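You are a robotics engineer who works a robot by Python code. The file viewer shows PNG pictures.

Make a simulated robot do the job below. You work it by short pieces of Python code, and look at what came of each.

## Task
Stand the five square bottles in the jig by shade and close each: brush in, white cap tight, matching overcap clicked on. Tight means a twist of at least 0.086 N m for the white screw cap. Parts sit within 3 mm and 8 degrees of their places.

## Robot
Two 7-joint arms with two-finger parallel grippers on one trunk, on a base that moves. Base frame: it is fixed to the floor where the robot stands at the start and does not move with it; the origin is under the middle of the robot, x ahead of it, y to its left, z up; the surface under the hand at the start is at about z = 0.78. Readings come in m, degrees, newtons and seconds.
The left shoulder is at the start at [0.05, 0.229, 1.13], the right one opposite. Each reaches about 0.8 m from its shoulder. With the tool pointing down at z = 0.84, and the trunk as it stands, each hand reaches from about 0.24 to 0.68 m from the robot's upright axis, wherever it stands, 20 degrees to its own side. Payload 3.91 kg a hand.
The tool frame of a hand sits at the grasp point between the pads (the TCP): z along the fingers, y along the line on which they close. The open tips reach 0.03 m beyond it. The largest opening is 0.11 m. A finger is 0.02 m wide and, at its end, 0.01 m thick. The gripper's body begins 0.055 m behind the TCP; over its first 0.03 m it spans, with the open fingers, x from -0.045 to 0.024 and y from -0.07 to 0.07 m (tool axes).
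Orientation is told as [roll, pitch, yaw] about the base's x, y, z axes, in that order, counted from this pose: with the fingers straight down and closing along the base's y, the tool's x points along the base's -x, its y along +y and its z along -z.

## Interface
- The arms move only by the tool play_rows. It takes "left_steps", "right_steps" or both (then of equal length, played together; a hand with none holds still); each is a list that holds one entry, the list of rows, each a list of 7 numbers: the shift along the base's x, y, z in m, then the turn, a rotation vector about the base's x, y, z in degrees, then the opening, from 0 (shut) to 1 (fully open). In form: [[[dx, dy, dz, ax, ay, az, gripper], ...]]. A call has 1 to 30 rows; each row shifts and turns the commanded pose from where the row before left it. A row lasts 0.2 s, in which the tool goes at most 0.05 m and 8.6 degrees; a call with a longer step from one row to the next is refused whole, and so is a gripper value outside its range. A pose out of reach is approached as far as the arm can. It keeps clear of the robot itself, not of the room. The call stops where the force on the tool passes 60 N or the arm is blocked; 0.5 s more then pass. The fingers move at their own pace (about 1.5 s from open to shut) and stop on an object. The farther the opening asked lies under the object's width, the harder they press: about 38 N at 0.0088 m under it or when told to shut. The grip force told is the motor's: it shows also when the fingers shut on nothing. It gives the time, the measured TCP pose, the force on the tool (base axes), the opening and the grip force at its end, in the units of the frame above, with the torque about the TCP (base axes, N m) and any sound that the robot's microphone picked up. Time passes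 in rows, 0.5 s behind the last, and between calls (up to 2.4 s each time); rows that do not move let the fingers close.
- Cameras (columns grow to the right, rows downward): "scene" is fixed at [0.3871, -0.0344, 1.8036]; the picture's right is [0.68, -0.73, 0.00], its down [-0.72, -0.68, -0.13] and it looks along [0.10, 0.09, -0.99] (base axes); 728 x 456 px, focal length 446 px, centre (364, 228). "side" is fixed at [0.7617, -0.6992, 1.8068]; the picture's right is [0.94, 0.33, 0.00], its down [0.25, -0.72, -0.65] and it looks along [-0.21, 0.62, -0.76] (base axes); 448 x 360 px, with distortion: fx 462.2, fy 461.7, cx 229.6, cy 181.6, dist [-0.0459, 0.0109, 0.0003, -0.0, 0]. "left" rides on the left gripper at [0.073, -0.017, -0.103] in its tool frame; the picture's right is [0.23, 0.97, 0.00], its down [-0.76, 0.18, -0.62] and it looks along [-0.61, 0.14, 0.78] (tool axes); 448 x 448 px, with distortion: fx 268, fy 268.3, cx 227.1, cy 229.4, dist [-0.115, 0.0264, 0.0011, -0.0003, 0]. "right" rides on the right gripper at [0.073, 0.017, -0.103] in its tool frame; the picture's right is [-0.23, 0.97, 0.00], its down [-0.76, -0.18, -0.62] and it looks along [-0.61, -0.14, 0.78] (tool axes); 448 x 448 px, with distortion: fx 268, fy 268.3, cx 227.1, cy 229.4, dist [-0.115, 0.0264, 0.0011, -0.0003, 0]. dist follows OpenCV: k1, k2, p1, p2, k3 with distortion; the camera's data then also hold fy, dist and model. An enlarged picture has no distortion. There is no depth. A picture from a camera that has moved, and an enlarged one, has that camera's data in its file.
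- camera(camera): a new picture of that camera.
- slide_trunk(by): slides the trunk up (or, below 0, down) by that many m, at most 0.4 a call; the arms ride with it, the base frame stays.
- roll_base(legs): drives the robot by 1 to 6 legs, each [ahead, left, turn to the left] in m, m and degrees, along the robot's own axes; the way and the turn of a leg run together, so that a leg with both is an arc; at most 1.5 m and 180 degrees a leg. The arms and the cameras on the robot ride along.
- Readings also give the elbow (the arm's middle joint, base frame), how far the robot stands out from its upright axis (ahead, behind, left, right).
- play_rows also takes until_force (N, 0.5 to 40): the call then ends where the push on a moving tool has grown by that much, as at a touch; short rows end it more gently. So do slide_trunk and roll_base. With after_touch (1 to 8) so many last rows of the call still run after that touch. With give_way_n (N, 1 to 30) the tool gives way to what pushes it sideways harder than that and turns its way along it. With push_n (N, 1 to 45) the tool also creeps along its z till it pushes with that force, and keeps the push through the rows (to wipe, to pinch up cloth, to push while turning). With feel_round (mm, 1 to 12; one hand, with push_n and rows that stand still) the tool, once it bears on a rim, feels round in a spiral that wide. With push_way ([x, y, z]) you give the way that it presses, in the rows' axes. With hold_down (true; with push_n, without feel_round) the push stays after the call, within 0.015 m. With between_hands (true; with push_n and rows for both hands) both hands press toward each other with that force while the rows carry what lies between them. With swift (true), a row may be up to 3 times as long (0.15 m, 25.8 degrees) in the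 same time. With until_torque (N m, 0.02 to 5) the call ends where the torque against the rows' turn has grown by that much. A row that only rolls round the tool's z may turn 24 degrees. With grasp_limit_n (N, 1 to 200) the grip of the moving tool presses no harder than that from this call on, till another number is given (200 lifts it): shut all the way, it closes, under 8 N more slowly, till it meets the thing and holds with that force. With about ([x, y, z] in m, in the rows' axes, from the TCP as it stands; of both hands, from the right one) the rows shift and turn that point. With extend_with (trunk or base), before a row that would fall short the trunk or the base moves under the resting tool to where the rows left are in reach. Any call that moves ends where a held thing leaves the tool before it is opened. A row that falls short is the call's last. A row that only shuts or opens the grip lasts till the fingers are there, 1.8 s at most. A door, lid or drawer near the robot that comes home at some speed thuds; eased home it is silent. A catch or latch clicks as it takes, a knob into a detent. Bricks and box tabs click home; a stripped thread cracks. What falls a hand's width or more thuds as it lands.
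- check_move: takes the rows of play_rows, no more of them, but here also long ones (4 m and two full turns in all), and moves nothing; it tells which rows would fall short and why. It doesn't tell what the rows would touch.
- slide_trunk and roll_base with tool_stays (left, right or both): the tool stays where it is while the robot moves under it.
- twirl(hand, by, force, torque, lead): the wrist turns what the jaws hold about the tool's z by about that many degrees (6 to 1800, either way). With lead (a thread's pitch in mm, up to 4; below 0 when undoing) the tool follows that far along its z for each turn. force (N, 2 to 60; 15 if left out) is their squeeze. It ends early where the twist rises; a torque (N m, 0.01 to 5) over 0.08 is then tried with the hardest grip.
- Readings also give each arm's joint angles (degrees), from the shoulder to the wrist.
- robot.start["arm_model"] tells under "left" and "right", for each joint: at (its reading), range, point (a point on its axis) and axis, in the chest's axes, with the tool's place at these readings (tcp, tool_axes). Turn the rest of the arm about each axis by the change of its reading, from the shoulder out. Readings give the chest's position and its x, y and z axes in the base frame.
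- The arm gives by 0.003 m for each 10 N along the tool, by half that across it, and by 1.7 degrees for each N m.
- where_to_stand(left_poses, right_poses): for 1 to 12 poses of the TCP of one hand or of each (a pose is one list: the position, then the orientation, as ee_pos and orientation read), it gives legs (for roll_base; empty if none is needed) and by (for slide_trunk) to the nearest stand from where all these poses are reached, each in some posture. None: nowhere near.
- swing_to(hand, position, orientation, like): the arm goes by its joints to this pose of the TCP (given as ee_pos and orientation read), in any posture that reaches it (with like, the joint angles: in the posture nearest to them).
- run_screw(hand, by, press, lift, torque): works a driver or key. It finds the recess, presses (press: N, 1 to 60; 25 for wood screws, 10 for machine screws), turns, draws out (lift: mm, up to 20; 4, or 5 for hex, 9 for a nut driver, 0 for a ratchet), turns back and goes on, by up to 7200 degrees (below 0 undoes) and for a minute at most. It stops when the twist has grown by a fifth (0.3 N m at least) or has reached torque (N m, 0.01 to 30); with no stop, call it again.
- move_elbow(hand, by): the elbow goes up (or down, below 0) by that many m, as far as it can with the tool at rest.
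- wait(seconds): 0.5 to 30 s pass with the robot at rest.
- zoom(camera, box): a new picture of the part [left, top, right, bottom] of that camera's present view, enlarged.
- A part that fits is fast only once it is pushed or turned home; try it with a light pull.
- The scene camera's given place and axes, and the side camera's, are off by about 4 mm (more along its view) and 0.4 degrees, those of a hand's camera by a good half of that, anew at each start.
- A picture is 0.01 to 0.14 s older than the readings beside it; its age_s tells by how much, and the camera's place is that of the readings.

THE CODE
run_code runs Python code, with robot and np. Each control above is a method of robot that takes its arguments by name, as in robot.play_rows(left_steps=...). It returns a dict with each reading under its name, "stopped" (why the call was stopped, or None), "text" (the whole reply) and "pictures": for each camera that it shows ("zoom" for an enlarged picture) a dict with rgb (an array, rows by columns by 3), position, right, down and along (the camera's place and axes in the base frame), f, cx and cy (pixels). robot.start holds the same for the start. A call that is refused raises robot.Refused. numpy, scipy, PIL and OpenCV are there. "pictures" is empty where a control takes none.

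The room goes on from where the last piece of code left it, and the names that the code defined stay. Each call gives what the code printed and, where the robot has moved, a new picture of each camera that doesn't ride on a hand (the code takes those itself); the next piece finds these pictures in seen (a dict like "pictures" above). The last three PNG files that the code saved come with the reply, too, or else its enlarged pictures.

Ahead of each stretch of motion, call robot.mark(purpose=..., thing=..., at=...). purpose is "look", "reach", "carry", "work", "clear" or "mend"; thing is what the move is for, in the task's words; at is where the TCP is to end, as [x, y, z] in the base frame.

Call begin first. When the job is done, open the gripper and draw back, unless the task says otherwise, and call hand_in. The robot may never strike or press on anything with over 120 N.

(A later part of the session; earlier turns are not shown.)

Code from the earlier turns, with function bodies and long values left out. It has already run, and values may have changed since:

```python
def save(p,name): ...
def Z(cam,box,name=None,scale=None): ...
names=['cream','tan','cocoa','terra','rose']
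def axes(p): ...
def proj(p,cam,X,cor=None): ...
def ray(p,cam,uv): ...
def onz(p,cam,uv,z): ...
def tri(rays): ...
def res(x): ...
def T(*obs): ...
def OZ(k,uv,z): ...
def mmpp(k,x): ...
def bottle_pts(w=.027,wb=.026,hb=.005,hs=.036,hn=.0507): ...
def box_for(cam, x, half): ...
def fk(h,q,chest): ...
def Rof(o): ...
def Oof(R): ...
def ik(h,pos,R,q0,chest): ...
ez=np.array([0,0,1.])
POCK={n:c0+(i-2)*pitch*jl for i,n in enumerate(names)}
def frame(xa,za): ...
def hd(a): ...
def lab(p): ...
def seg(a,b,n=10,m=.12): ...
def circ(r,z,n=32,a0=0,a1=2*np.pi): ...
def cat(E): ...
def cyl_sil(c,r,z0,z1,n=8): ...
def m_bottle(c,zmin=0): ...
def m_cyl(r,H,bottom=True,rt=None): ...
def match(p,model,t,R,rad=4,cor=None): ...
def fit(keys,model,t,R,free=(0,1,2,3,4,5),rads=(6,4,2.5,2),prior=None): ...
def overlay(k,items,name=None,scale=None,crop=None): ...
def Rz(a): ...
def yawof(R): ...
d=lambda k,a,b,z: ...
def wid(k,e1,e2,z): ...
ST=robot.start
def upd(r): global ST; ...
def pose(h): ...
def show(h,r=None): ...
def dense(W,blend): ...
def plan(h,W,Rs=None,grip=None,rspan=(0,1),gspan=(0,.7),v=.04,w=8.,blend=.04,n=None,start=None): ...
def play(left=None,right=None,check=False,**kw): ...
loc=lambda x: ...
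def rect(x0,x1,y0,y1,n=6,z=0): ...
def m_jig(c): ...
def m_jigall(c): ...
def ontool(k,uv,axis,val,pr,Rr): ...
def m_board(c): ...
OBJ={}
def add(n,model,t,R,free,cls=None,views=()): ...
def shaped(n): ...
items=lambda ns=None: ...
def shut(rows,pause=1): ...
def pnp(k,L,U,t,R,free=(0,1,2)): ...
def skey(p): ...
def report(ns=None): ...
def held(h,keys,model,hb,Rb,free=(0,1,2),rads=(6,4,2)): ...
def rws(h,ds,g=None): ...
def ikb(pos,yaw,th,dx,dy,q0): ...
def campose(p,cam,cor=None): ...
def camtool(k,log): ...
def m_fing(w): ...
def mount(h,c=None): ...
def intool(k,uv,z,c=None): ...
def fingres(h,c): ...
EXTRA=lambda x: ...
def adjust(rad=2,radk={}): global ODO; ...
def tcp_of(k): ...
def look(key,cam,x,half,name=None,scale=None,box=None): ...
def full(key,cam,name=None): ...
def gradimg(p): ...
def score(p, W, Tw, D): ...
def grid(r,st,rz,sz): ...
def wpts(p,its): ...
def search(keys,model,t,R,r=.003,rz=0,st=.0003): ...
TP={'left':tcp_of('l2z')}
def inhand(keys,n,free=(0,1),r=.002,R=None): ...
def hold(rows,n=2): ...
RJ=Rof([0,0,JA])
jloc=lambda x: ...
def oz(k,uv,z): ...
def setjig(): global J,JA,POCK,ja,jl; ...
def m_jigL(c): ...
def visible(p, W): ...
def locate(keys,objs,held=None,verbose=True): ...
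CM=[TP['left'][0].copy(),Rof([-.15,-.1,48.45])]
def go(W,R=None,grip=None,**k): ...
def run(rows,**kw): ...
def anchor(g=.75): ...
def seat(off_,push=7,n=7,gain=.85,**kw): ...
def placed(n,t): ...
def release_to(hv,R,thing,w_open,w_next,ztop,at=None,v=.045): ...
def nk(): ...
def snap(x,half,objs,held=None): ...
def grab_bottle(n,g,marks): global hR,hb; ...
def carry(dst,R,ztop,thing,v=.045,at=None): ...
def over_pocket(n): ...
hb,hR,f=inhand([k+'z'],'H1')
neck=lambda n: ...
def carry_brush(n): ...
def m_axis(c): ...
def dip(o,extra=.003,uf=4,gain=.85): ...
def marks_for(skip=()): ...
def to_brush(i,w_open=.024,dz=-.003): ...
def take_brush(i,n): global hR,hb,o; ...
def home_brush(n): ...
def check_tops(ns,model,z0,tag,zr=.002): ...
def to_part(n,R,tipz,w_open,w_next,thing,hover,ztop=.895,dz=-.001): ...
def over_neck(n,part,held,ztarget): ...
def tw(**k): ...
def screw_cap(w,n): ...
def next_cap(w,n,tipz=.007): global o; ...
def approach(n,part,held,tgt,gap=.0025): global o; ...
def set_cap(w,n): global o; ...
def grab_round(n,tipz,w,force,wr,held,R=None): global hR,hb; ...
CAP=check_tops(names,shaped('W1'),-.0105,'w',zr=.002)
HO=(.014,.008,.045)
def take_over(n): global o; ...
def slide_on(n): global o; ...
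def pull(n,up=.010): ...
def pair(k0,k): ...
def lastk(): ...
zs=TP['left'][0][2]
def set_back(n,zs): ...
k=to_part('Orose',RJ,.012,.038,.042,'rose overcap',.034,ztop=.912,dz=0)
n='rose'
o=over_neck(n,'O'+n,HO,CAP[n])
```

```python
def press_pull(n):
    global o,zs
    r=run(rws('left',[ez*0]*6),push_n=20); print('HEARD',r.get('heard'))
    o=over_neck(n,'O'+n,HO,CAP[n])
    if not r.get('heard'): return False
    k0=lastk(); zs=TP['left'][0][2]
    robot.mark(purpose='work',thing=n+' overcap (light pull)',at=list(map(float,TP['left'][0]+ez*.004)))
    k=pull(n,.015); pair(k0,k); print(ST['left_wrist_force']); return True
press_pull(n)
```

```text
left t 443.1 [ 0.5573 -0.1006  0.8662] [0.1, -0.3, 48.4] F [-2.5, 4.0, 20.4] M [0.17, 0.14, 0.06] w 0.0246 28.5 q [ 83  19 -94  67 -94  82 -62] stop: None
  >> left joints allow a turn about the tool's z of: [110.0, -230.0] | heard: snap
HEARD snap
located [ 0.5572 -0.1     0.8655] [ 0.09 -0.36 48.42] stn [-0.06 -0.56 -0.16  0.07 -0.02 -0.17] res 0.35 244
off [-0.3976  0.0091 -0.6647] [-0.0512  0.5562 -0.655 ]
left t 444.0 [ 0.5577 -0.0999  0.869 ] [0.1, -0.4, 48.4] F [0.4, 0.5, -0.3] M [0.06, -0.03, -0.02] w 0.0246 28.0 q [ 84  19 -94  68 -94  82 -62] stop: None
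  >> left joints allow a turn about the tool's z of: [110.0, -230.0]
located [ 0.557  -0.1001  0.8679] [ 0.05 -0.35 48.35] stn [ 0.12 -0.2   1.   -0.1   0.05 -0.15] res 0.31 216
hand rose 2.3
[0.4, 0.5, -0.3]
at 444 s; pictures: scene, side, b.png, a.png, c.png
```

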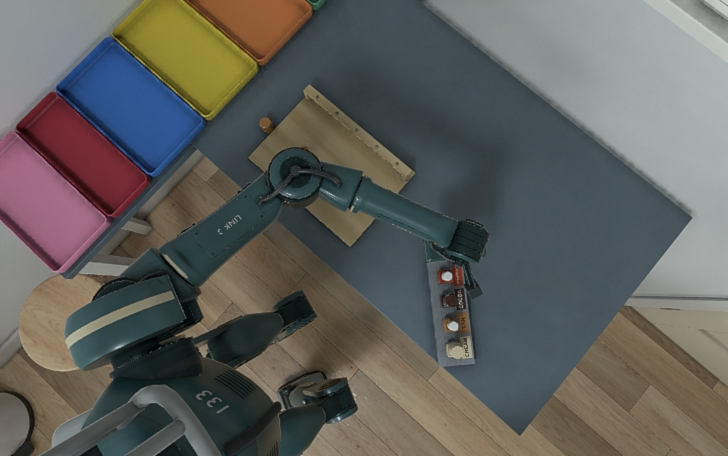

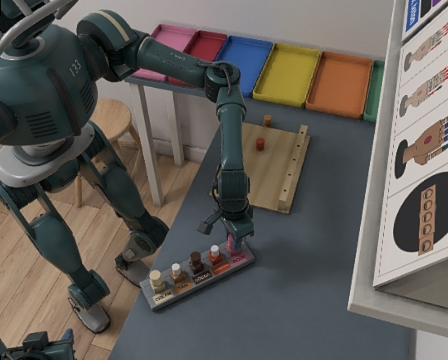

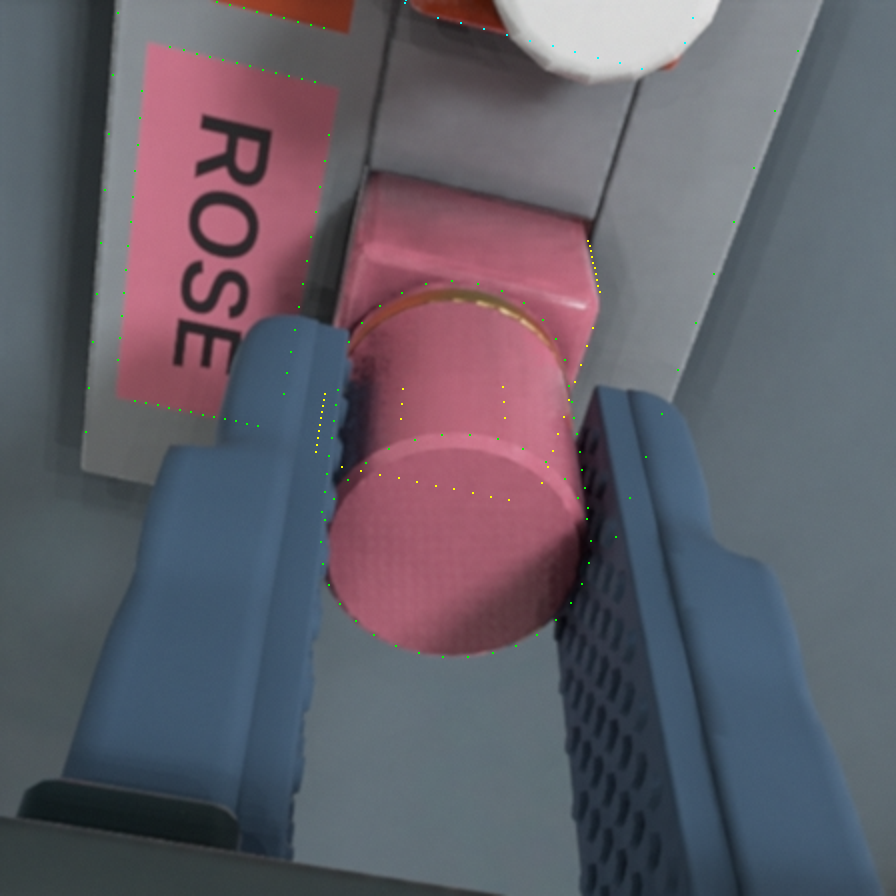

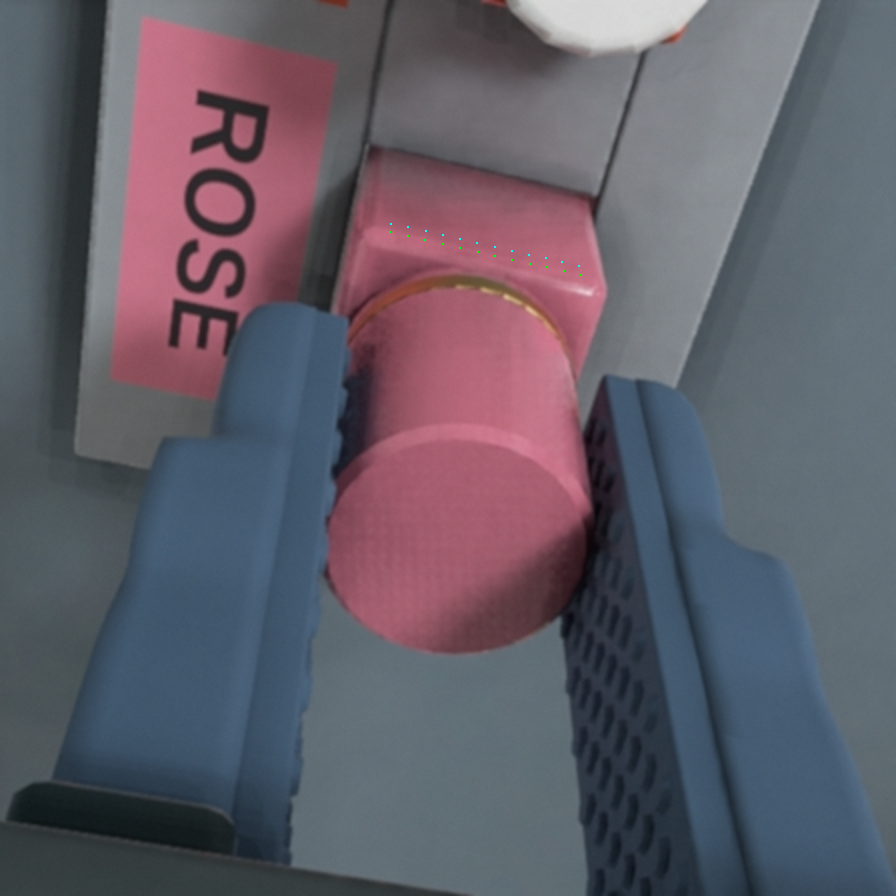

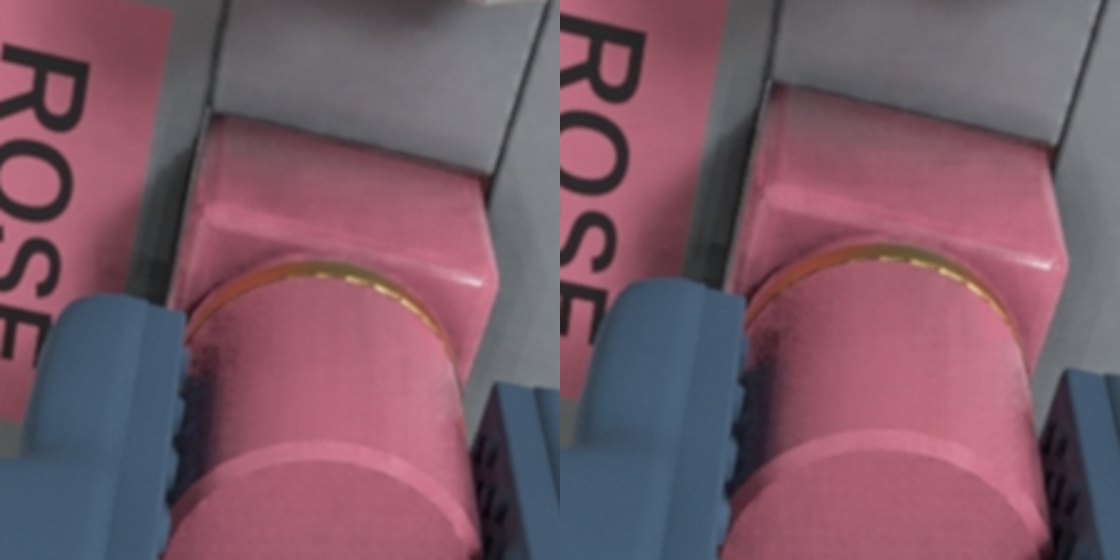

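```python
set_back('rose',zs)
k=to_part('Oterra',RJ,.012,.038,.042,'terra overcap',.034,ztop=.912,dz=0)
overlay(k+'z',[(shaped('Oterra'),OBJ['Oterra']['t'],OBJ['Oterra']['R'])],'a.png',scale=1.6)
out=check_tops(['cream','cocoa','rose'],shaped('Ococoa'),-.014,'ov1')
look('k','side',POCK['cocoa']+ez*.03,.115,'b.png');
```

```text
left t 444.7 [ 0.5579 -0.0998  0.8667] [0.0, -0.4, 48.4] F [1.3, 0.6, -0.3] M [0.06, -0.08, 0.03] w 0.0246 28.2 q [ 84  19 -94  68 -94  82 -62] stop: None
  >> left joints allow a turn about the tool's z of: [110.0, -230.0]
located [ 0.5568 -0.0998  0.8661] [-0.07 -0.32 48.33] stn [ 0.1  -0.41  0.39 -0.03  0.1  -0.23] res 0.29 241
above seat 0.5696784746272998
left t 448.1 [0.5114 0.2851 0.863 ] [0.2, 0.1, 48.4] F [0.5, 0.9, -0.4] M [0.01, 0.03, -0.03] w 0.0418 0.1 q [ 79  84 -93 105 -95  77 -90] stop: None
  >> left joints allow a turn about the tool's z of: [80.0, -260.0]
located [0.5113 0.2868 0.8638] [ 0.06  0.07 48.37] stn [ 1.1   1.25  0.32 -0.21  0.18  0.06] res 0.26 147
true-cmd [-1.11  1.71  0.01]
Oterra at [-0.0024 -0.0202  0.    ] 0.34
cream [ -0.0948   0.0413 -12.8948] 0.3
cocoa [ -0.2535  -0.3653 -12.5914] 0.28
rose [ -0.1351   0.2458 -12.671 ] 0.26
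at 448 s; pictures: scene, side, a.png, b.png
```

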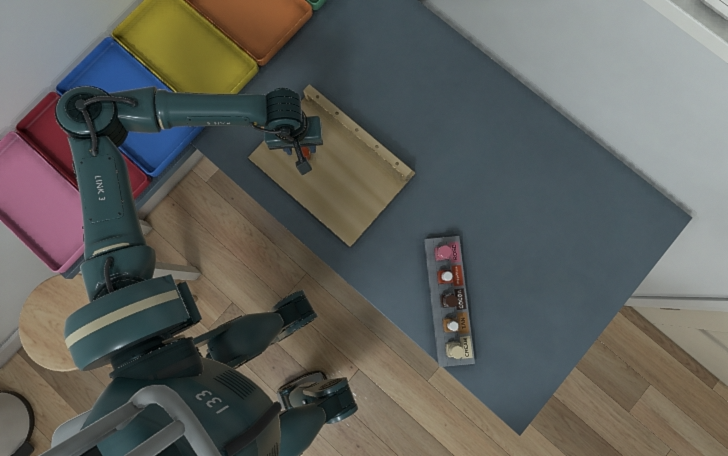

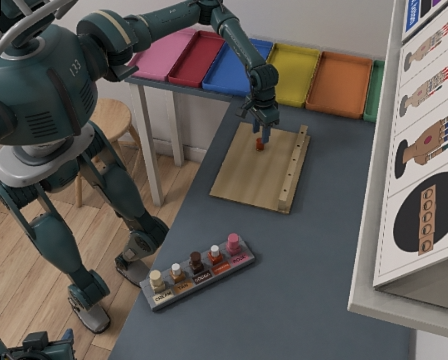

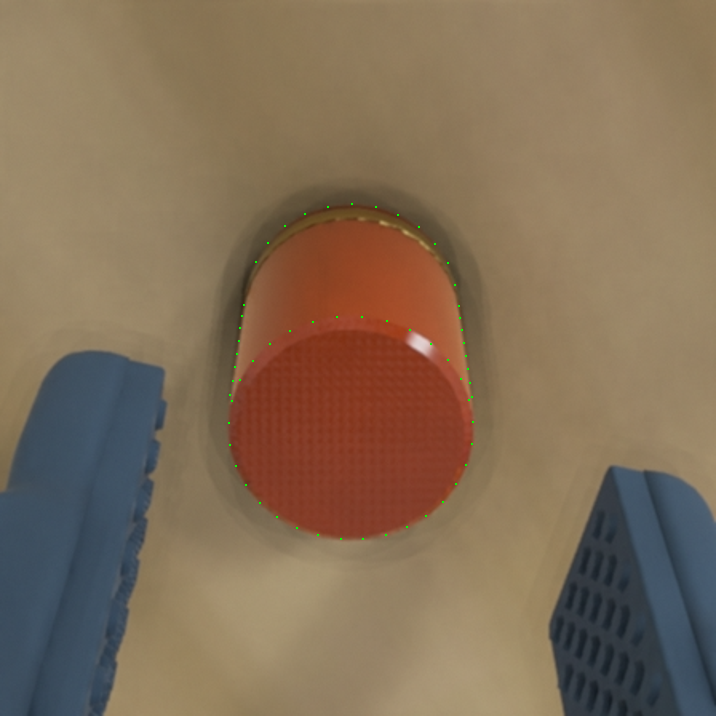

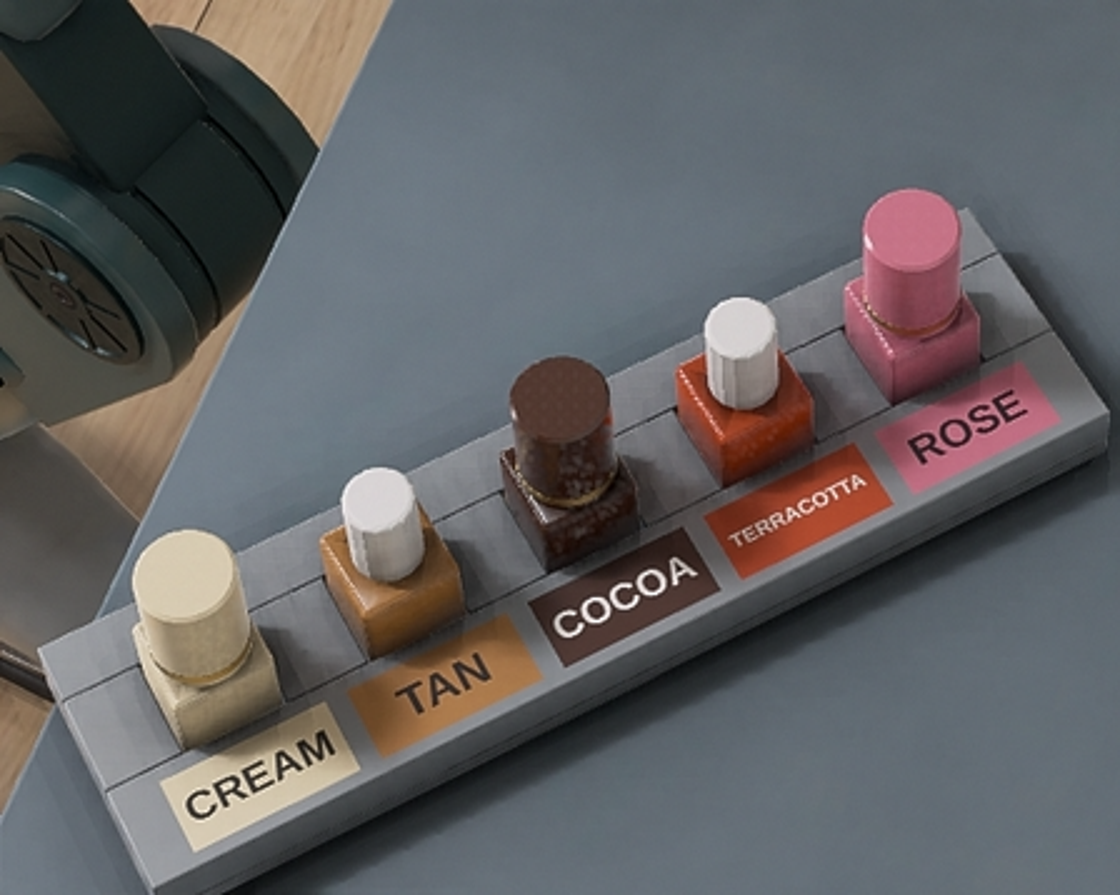

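```python
n='terra'; take_over(n); print(hb)
```

```text
left t 449.2 [0.514  0.2835 0.8304] [0.1, 0.0, 48.4] F [0.7, 0.3, 0.4] M [0.0, 0.01, 0.0] w 0.0387 0.0 q [ 75  82 -95 102 -96  72 -89] stop: None
  >> left joints allow a turn about the tool's z of: [80.0, -260.0]
located [0.5143 0.2848 0.8305] [ 0.06  0.03 48.36] stn [ 0.14  1.17  0.33 -0.1  -0.09 -0.05] res 0.32 139
to centre [-1.8858  0.2393  0.    ]
left t 450.1 [0.513  0.2843 0.8302] [-0.1, 0.0, 48.5] F [-0.2, 0.8, -0.5] M [0.04, 0.0, 0.04] w 0.025 28.2 q [ 75  82 -95 103 -97  72 -89] stop: None
  >> left joints allow a turn about the tool's z of: [80.0, -260.0]
located [0.5124 0.2847 0.8297] [-0.01 -0.09 48.39] stn [-0.25 -0.14  0.18  0.05 -0.13  0.02] res 0.11 28
moved [ 0.2276 -0.2235  0.    ] in tool [-0.1596 -0.1124 41.8255] 0.0 0.48
left t 453.3 [ 0.5227 -0.1382  0.9019] [-0.1, 0.0, 48.5] F [0.4, 0.3, -0.1] M [-0.01, 0.03, 0.0] w 0.0251 27.8 q [ 86  15 -92  71 -93  86 -55] stop: None
  >> left joints allow a turn about the tool's z of: [110.0, -230.0]
located [ 0.5215 -0.138   0.901 ] [-0.06  0.04 48.46] stn [ 0.08 -0.   -0.19 -0.03  0.03 -0.2 ] res 0.4 337
off [-0.4202  1.4085  8.0965] [-1.3439  0.67   -0.9035]
left t 454.0 [ 0.5241 -0.1394  0.8975] [0.0, 0.0, 48.5] F [-0.4, 0.7, -0.3] M [0.0, 0.02, 0.0] w 0.0251 28.2 q [ 86  15 -92  70 -93  86 -55] stop: None
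  >> left joints allow a turn about the tool's z of: [110.0, -230.0]
located [ 0.523  -0.1388  0.8977] [-0.02 -0.04 48.41] stn [ 1.26 -0.04  0.02  0.    0.26  0.01] res 0.4 318
off [ 0.0231 -0.2731  4.7603] [-0.8762  0.3205  1.3567]
[-0.0002 -0.0001  0.0418]
at 454 s; pictures: scene, side, a.png, b.png
```

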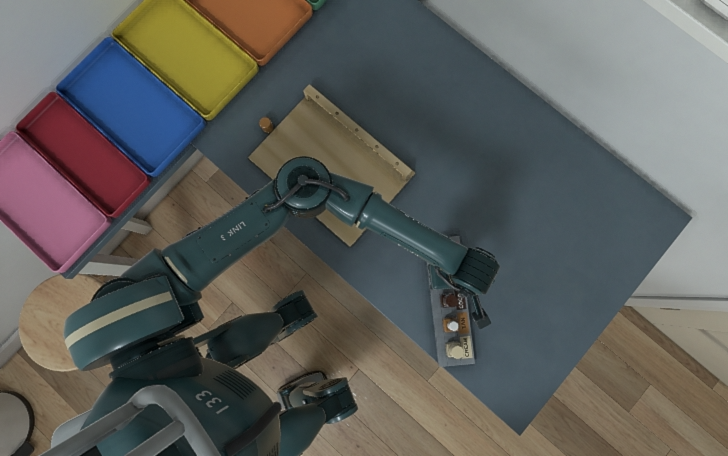

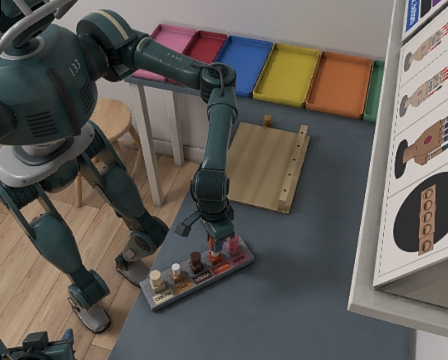

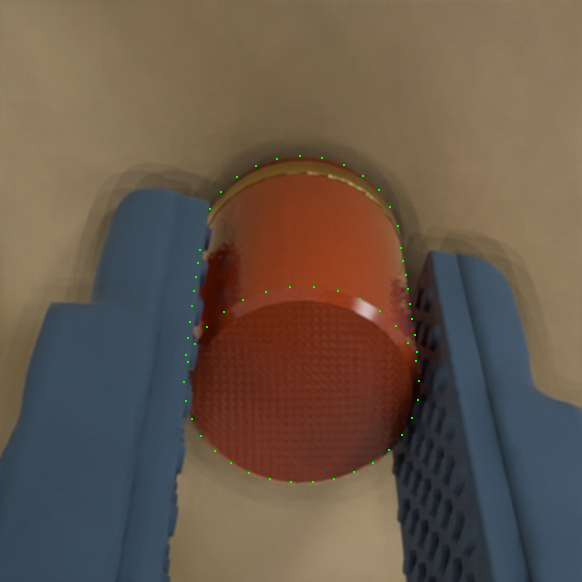

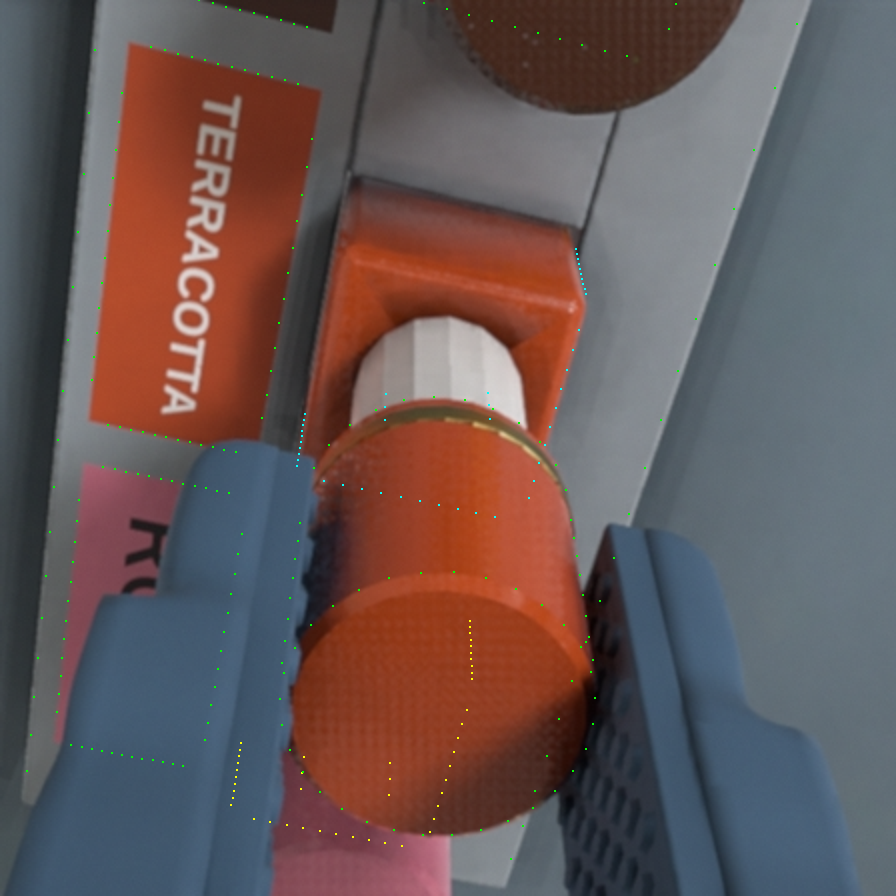

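```python
o=o+TP['left'][1]@np.array([0,.00015-hb[1],0]); hb[1]=.00015
robot.mark(purpose='work',thing='terracotta overcap',at=list(map(float,TP['left'][0]-o-ez*.028)))
r=seat(o,push=8,n=11,gain=.9)
o=over_neck(n,'O'+n,HO,CAP[n])
if o[2]<.002: press_pull(n)
```

```text
left t 456.6 [ 0.5235 -0.1413  0.8682] [-0.1, 0.0, 48.5] F [-0.9, 2.2, 9.8] M [0.1, 0.05, -0.01] w 0.0251 27.8 q [ 83  14 -93  69 -95  83 -56] stop: None
  >> left joints allow a turn about the tool's z of: [110.0, -230.0]
sank 29.5
located [ 0.5236 -0.1392  0.867 ] [-0.02 -0.03 48.37] stn [-0.04 -0.06  0.68 -0.01 -0.01 -0.17] res 0.45 257
off [ 0.1114 -0.7246 -0.6713] [ 0.0851  2.0993 -1.2287]
left t 458.1 [ 0.522  -0.1403  0.8656] [0.0, -0.2, 48.4] F [-2.1, 5.7, 19.1] M [0.23, 0.12, -0.01] w 0.0251 28.1 q [ 83  14 -93  69 -95  83 -56] stop: None
  >> left joints allow a turn about the tool's z of: [110.0, -230.0] | heard: snap
HEARD snap
located [ 0.5231 -0.1392  0.8656] [-0.03 -0.21 48.34] stn [ 0.02  0.17  0.63 -0.05 -0.02 -0.07] res 0.42 256
off [-0.0763 -0.3276 -2.04  ] [1.0669 1.1241 0.0018]
left t 458.8 [ 0.5238 -0.1407  0.8719] [0.3, 0.1, 48.5] F [-0.9, 1.7, -0.9] M [0.07, 0.04, -0.01] w 0.0251 28.2 q [ 83  14 -93  69 -94  84 -56] stop: None
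  >> left joints allow a turn about the tool's z of: [110.0, -230.0]
located [ 0.5233 -0.1392  0.8705] [ 0.17  0.04 48.34] stn [ 0.57 -0.23  1.49 -0.03  0.11  0.01] res 0.44 243
hand rose 4.9
[-0.9, 1.7, -0.9]
at 459 s; pictures: scene, side, b.png, a.png, c.png
```

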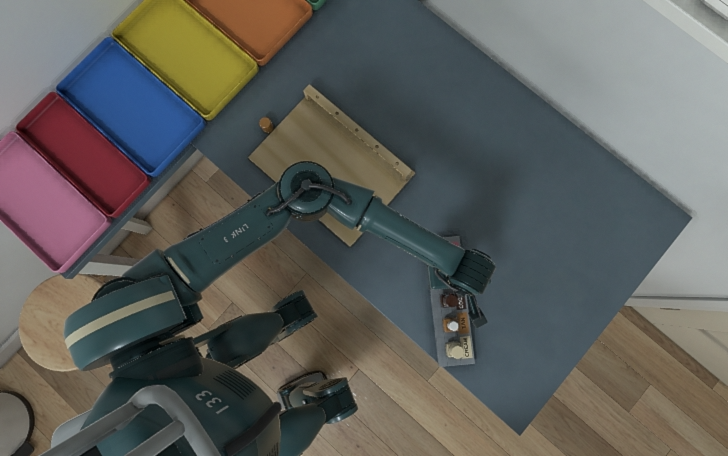

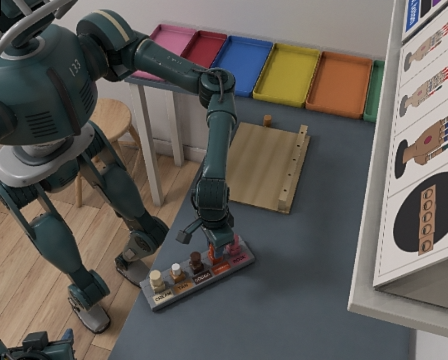

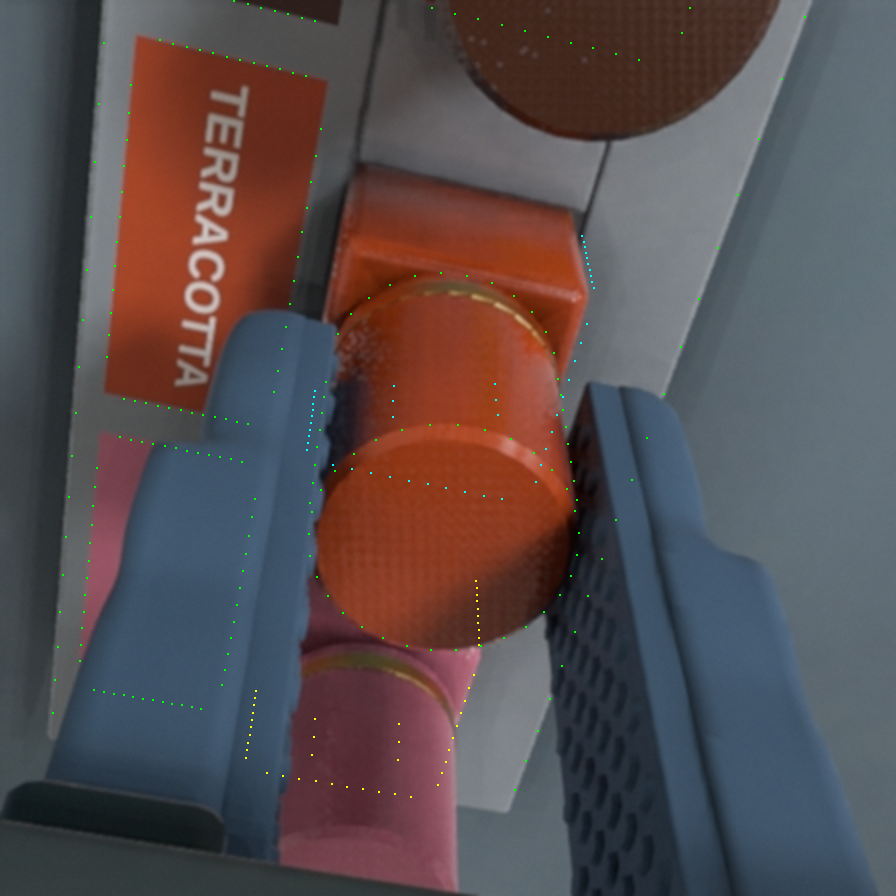

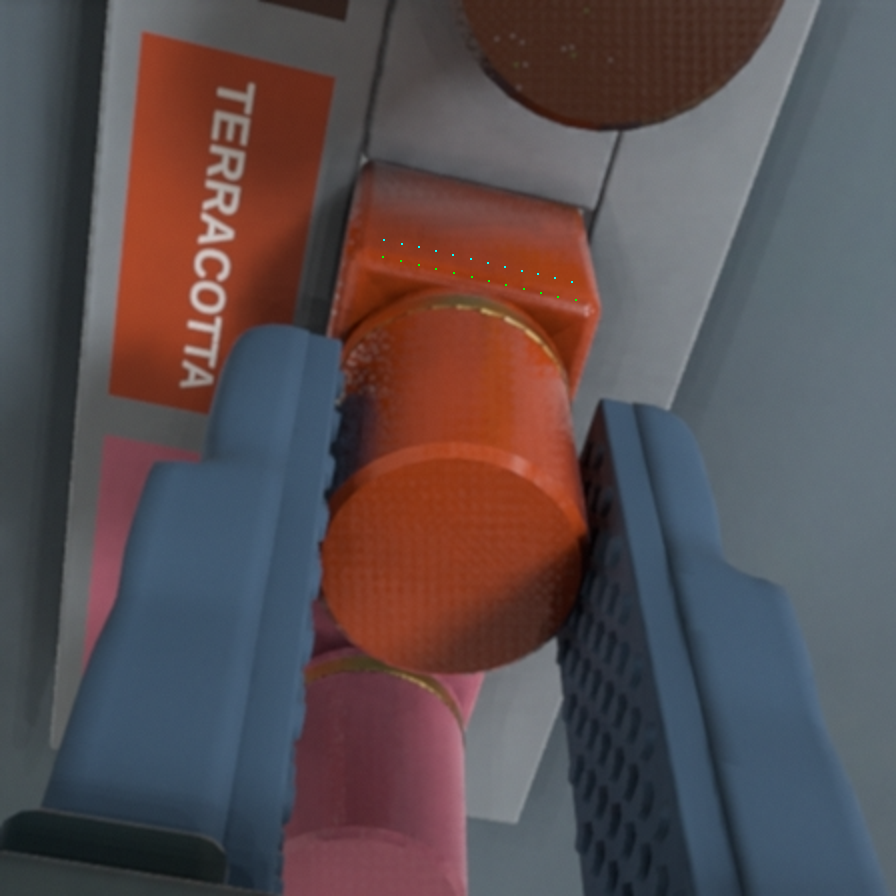

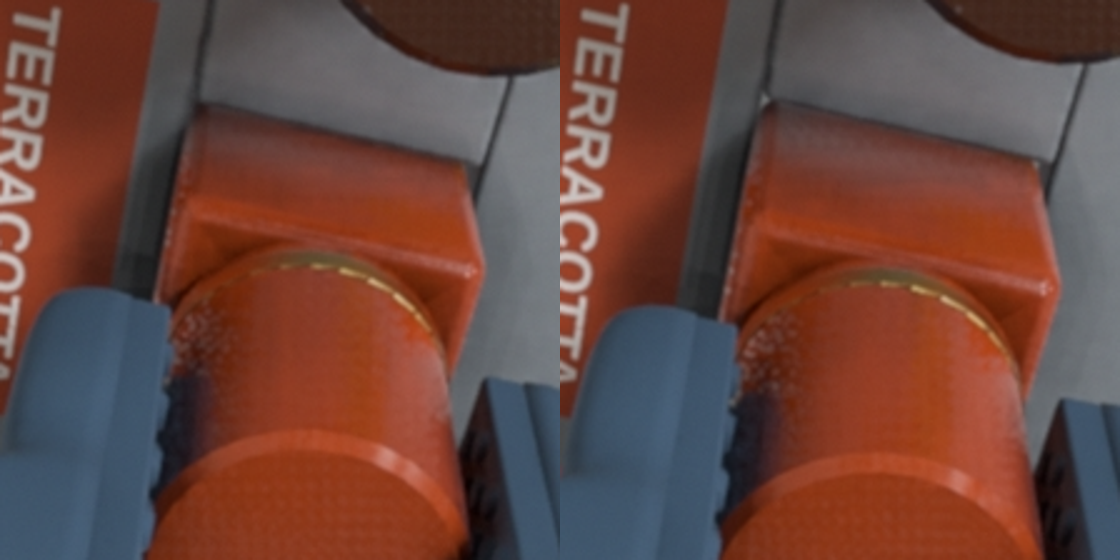

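```python
set_back('terra',zs)
g=OBJ['Otan']['t']+ez*.042; t=TP['left'][0]
chk=play(left=[[0,0,.912-t[2],0,0,0,.35],[*(g-t)[:2],0,0,0,0,.38],[0,0,g[2]-.912,0,0,0,.38]],check=True); print(chk)
```

```text
left t 459.5 [ 0.5244 -0.1389  0.8672] [0.3, 0.2, 48.5] F [-2.3, 0.3, 0.5] M [0.04, 0.14, -0.02] w 0.0251 27.8 q [ 83  14 -93  68 -94  83 -56] stop: None
  >> left joints allow a turn about the tool's z of: [110.0, -230.0]
located [ 0.5238 -0.1388  0.8661] [ 0.27  0.14 48.32] stn [ 0.06 -0.78  0.23  0.19  0.03 -0.17] res 0.51 264
above seat 0.518496777849653
every row is in reach
at 460 s; pictures: scene, side, 744_zoom.png, 746_zoom.png
```

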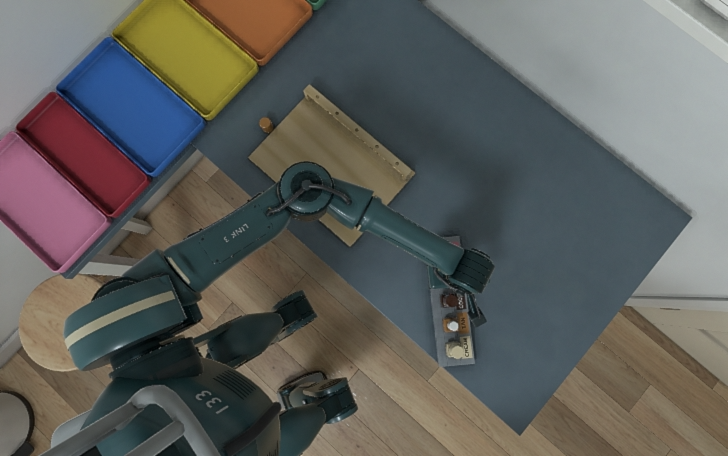

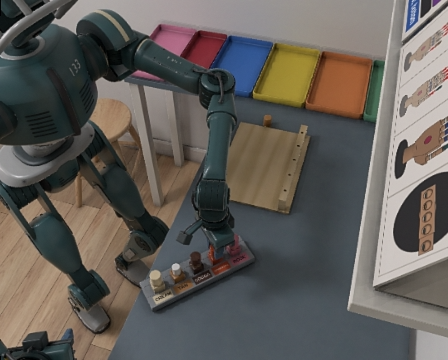

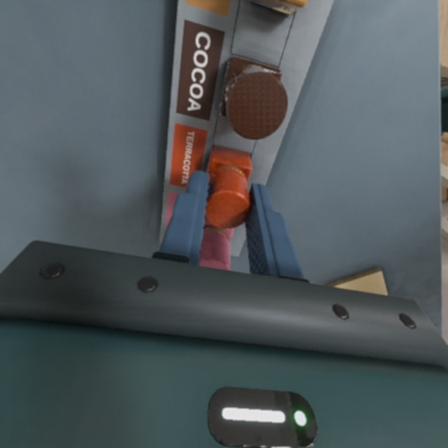

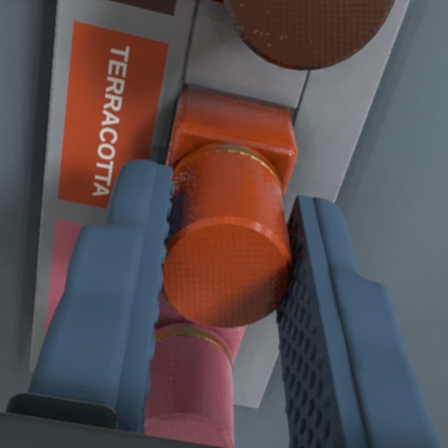

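```python
k=to_part('Otan',RJ,.012,.038,.042,'tan overcap',.034,ztop=.912,dz=0)
overlay(k+'z',[(shaped('Otan'),OBJ['Otan']['t'],OBJ['Otan']['R'])],'a.png',scale=1.6)
```

```text
left t 463.5 [0.5004 0.402  0.8556] [0.2, 0.1, 48.2] F [0.4, 0.4, 0.4] M [-0.01, -0.01, 0.02] w 0.042 0.1 q [  75   95  -92   96  -90   73 -110] stop: None
  >> left joints allow a turn about the tool's z of: [60.0, -280.0]
located [0.5007 0.4039 0.8562] [ 0.14  0.15 48.2 ] stn [ 0.    1.35  0.32 -0.27  0.03  0.1 ] res 0.37 166
true-cmd [-1.77  2.25  0.04]
Otan at [0.002  0.0725 0.    ] 0.45
at 464 s; pictures: scene, side, a.png
```

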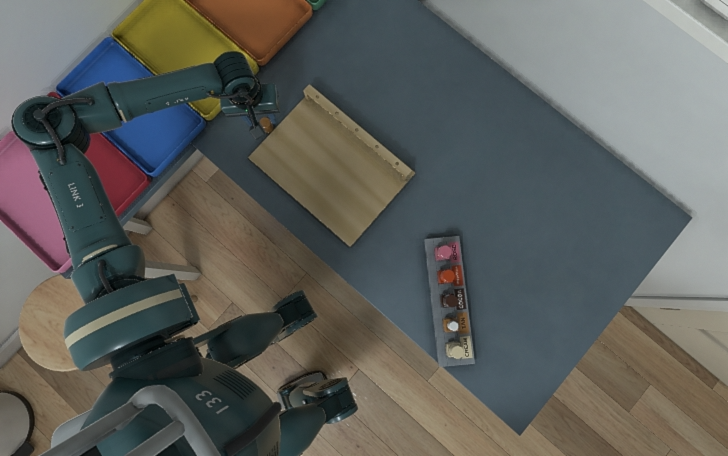

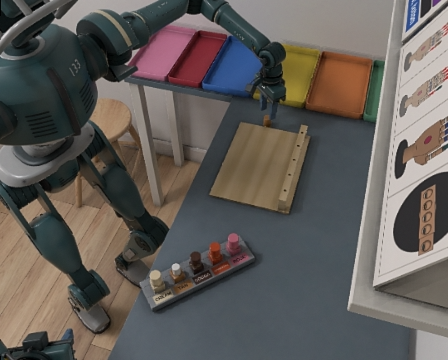

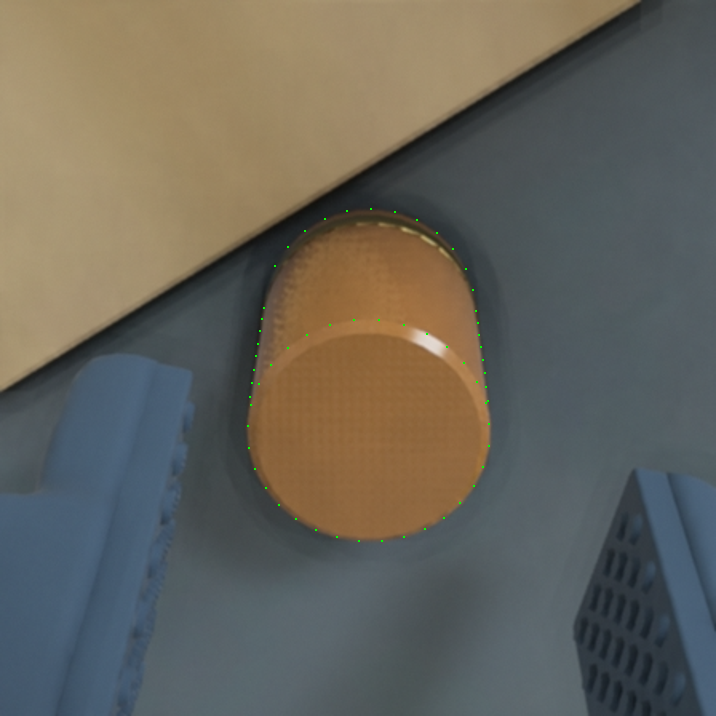

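```python
n='tan'; take_over(n); print(hb)
```

```text
left t 464.6 [0.5039 0.3992 0.8219] [0.2, 0.1, 48.2] F [-0.2, -1.2, -0.1] M [0.03, 0.01, -0.02] w 0.0377 0.1 q [  72   93  -95   94  -91   67 -110] stop: None
  >> left joints allow a turn about the tool's z of: [60.0, -280.0]
located [0.503  0.4003 0.8224] [ 0.14  0.07 48.12] stn [0.2  0.75 0.02 0.   0.04 0.12] res 0.34 150
to centre [-0.572   1.4013  0.    ]
left t 465.9 [0.5028 0.401  0.8215] [0.2, 0.1, 48.1] F [-0.1, 0.4, -0.5] M [-0.01, -0.02, -0.01] w 0.0247 28.4 q [  71   93  -95   94  -91   67 -110] stop: None
  >> left joints allow a turn about the tool's z of: [60.0, -280.0]
located [0.5023 0.4015 0.8223] [ 0.15  0.02 48.14] stn [ 0.7   0.28 -0.22 -0.    0.08  0.17] res 0.21 38
moved [0.4113 0.2248 0.    ] in tool [-0.7955 -0.2161 42.0772] 0.0 0.42
left t 470.2 [ 0.4542 -0.2178  0.9028] [-0.1, 0.1, 48.3] F [0.2, 0.2, 0.0] M [0.03, 0.01, 0.01] w 0.0246 27.3 q [ 83   2 -87  67 -98  90 -46] stop: None
  >> left joints allow a turn about the tool's z of: [120.0, -220.0]
located [ 0.4534 -0.218   0.9023] [ 0.06 -0.03 48.26] stn [-0.18 -0.76 -0.22  0.16 -0.13 -0.15] res 0.35 304
off [-0.5589 -0.722   8.7633] [ 0.1882 -0.9407 -0.2369]
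left t 470.9 [ 0.4533 -0.217   0.8957] [0.0, 0.1, 48.3] F [0.1, -0.4, 0.2] M [-0.01, -0.02, 0.03] w 0.0246 27.3 q [ 82   2 -87  68 -98  90 -46] stop: None
  >> left joints allow a turn about the tool's z of: [120.0, -220.0]
located [ 0.4531 -0.2169  0.8948] [-0.03 -0.05 48.24] stn [ 0.09 -0.36 -0.11  0.02 -0.1  -0.1 ] res 0.36 296
off [0.1455 0.1594 1.262 ] [ 0.0685 -0.5091 -1.4756]
[-0.0008 -0.0002  0.0421]
at 471 s; pictures: scene, side, a.png, b.png
```

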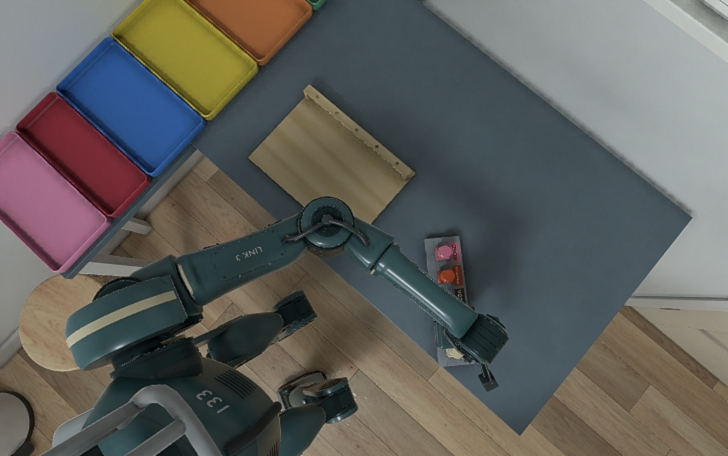

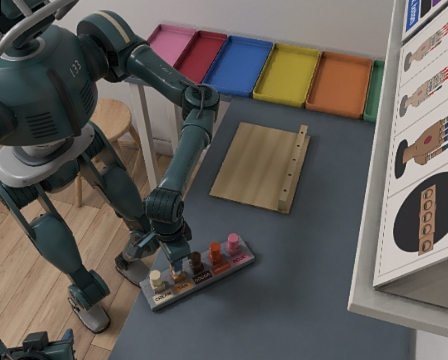

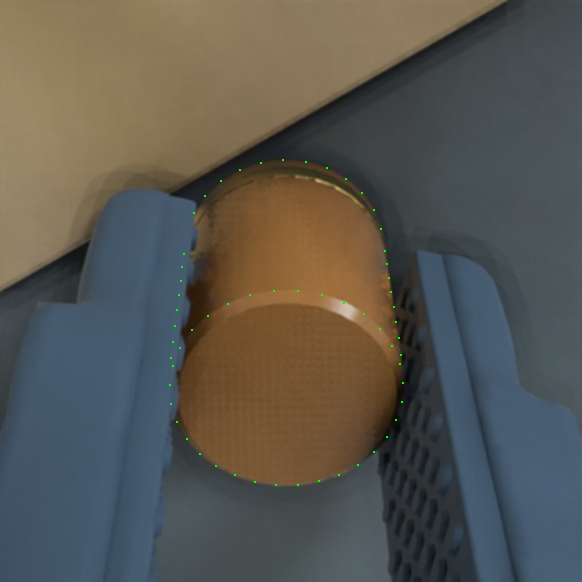

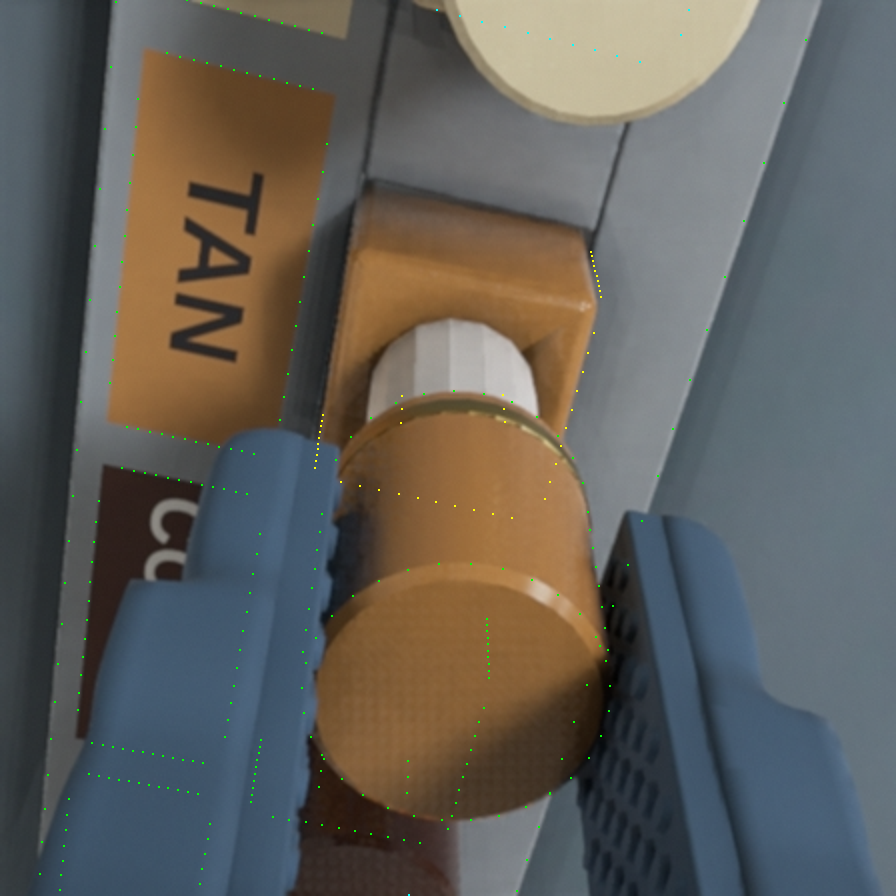

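```python
o=o+TP['left'][1]@np.array([0,.0000-hb[1],0]); hb[1]=0.
robot.mark(purpose='work',thing='tan overcap',at=list(map(float,TP['left'][0]-o-ez*.028)))
r=seat(o,push=8,n=10,gain=.7)
o=over_neck(n,'O'+n,HO,CAP[n])
if o[2]<.002: press_pull(n)
```

```text
left t 473.4 [ 0.4537 -0.2165  0.8679] [-0.2, 0.0, 48.3] F [-0.1, 1.6, 8.6] M [0.08, -0.02, -0.03] w 0.0246 27.4 q [  80    2  -89   66 -100   87  -46] stop: None
  >> left joints allow a turn about the tool's z of: [120.0, -220.0]
sank 26.9
located [ 0.4527 -0.2175  0.8674] [-0.12 -0.1  48.13] stn [ 0.25 -0.95  0.04  0.19  0.02 -0.21] res 0.42 249
off [-0.5354  0.2307 -0.8248] [-0.9782 -0.9677 -0.4594]
left t 474.8 [ 0.4537 -0.2175  0.8665] [-0.2, 0.0, 48.2] F [0.0, 3.2, 19.7] M [0.18, 0.11, -0.05] w 0.0246 27.8 q [  80    2  -89   66 -100   87  -47] stop: None
  >> left joints allow a turn about the tool's z of: [120.0, -220.0] | heard: snap
HEARD snap
located [ 0.4532 -0.2175  0.8665] [-0.13 -0.17 48.13] stn [ 0.06 -0.63  0.26  0.1  -0.08 -0.14] res 0.45 256
off [-0.2268 -0.1445 -1.8026] [-0.5364 -0.0134 -0.0383]
left t 475.6 [ 0.4531 -0.2173  0.8712] [-0.2, 0.1, 48.3] F [1.4, -0.6, 0.1] M [-0.06, -0.07, 0.0] w 0.0246 27.0 q [  80    2  -88   67 -100   87  -46] stop: None
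  >> left joints allow a turn about the tool's z of: [120.0, -220.0]
located [ 0.4531 -0.217   0.8698] [-0.13  0.07 48.22] stn [-0.86 -0.73  0.31  0.12 -0.25 -0.18] res 0.37 237
hand rose 3.3
[1.4, -0.6, 0.1]
at 476 s; pictures: scene, side, b.png, a.png, c.png
```

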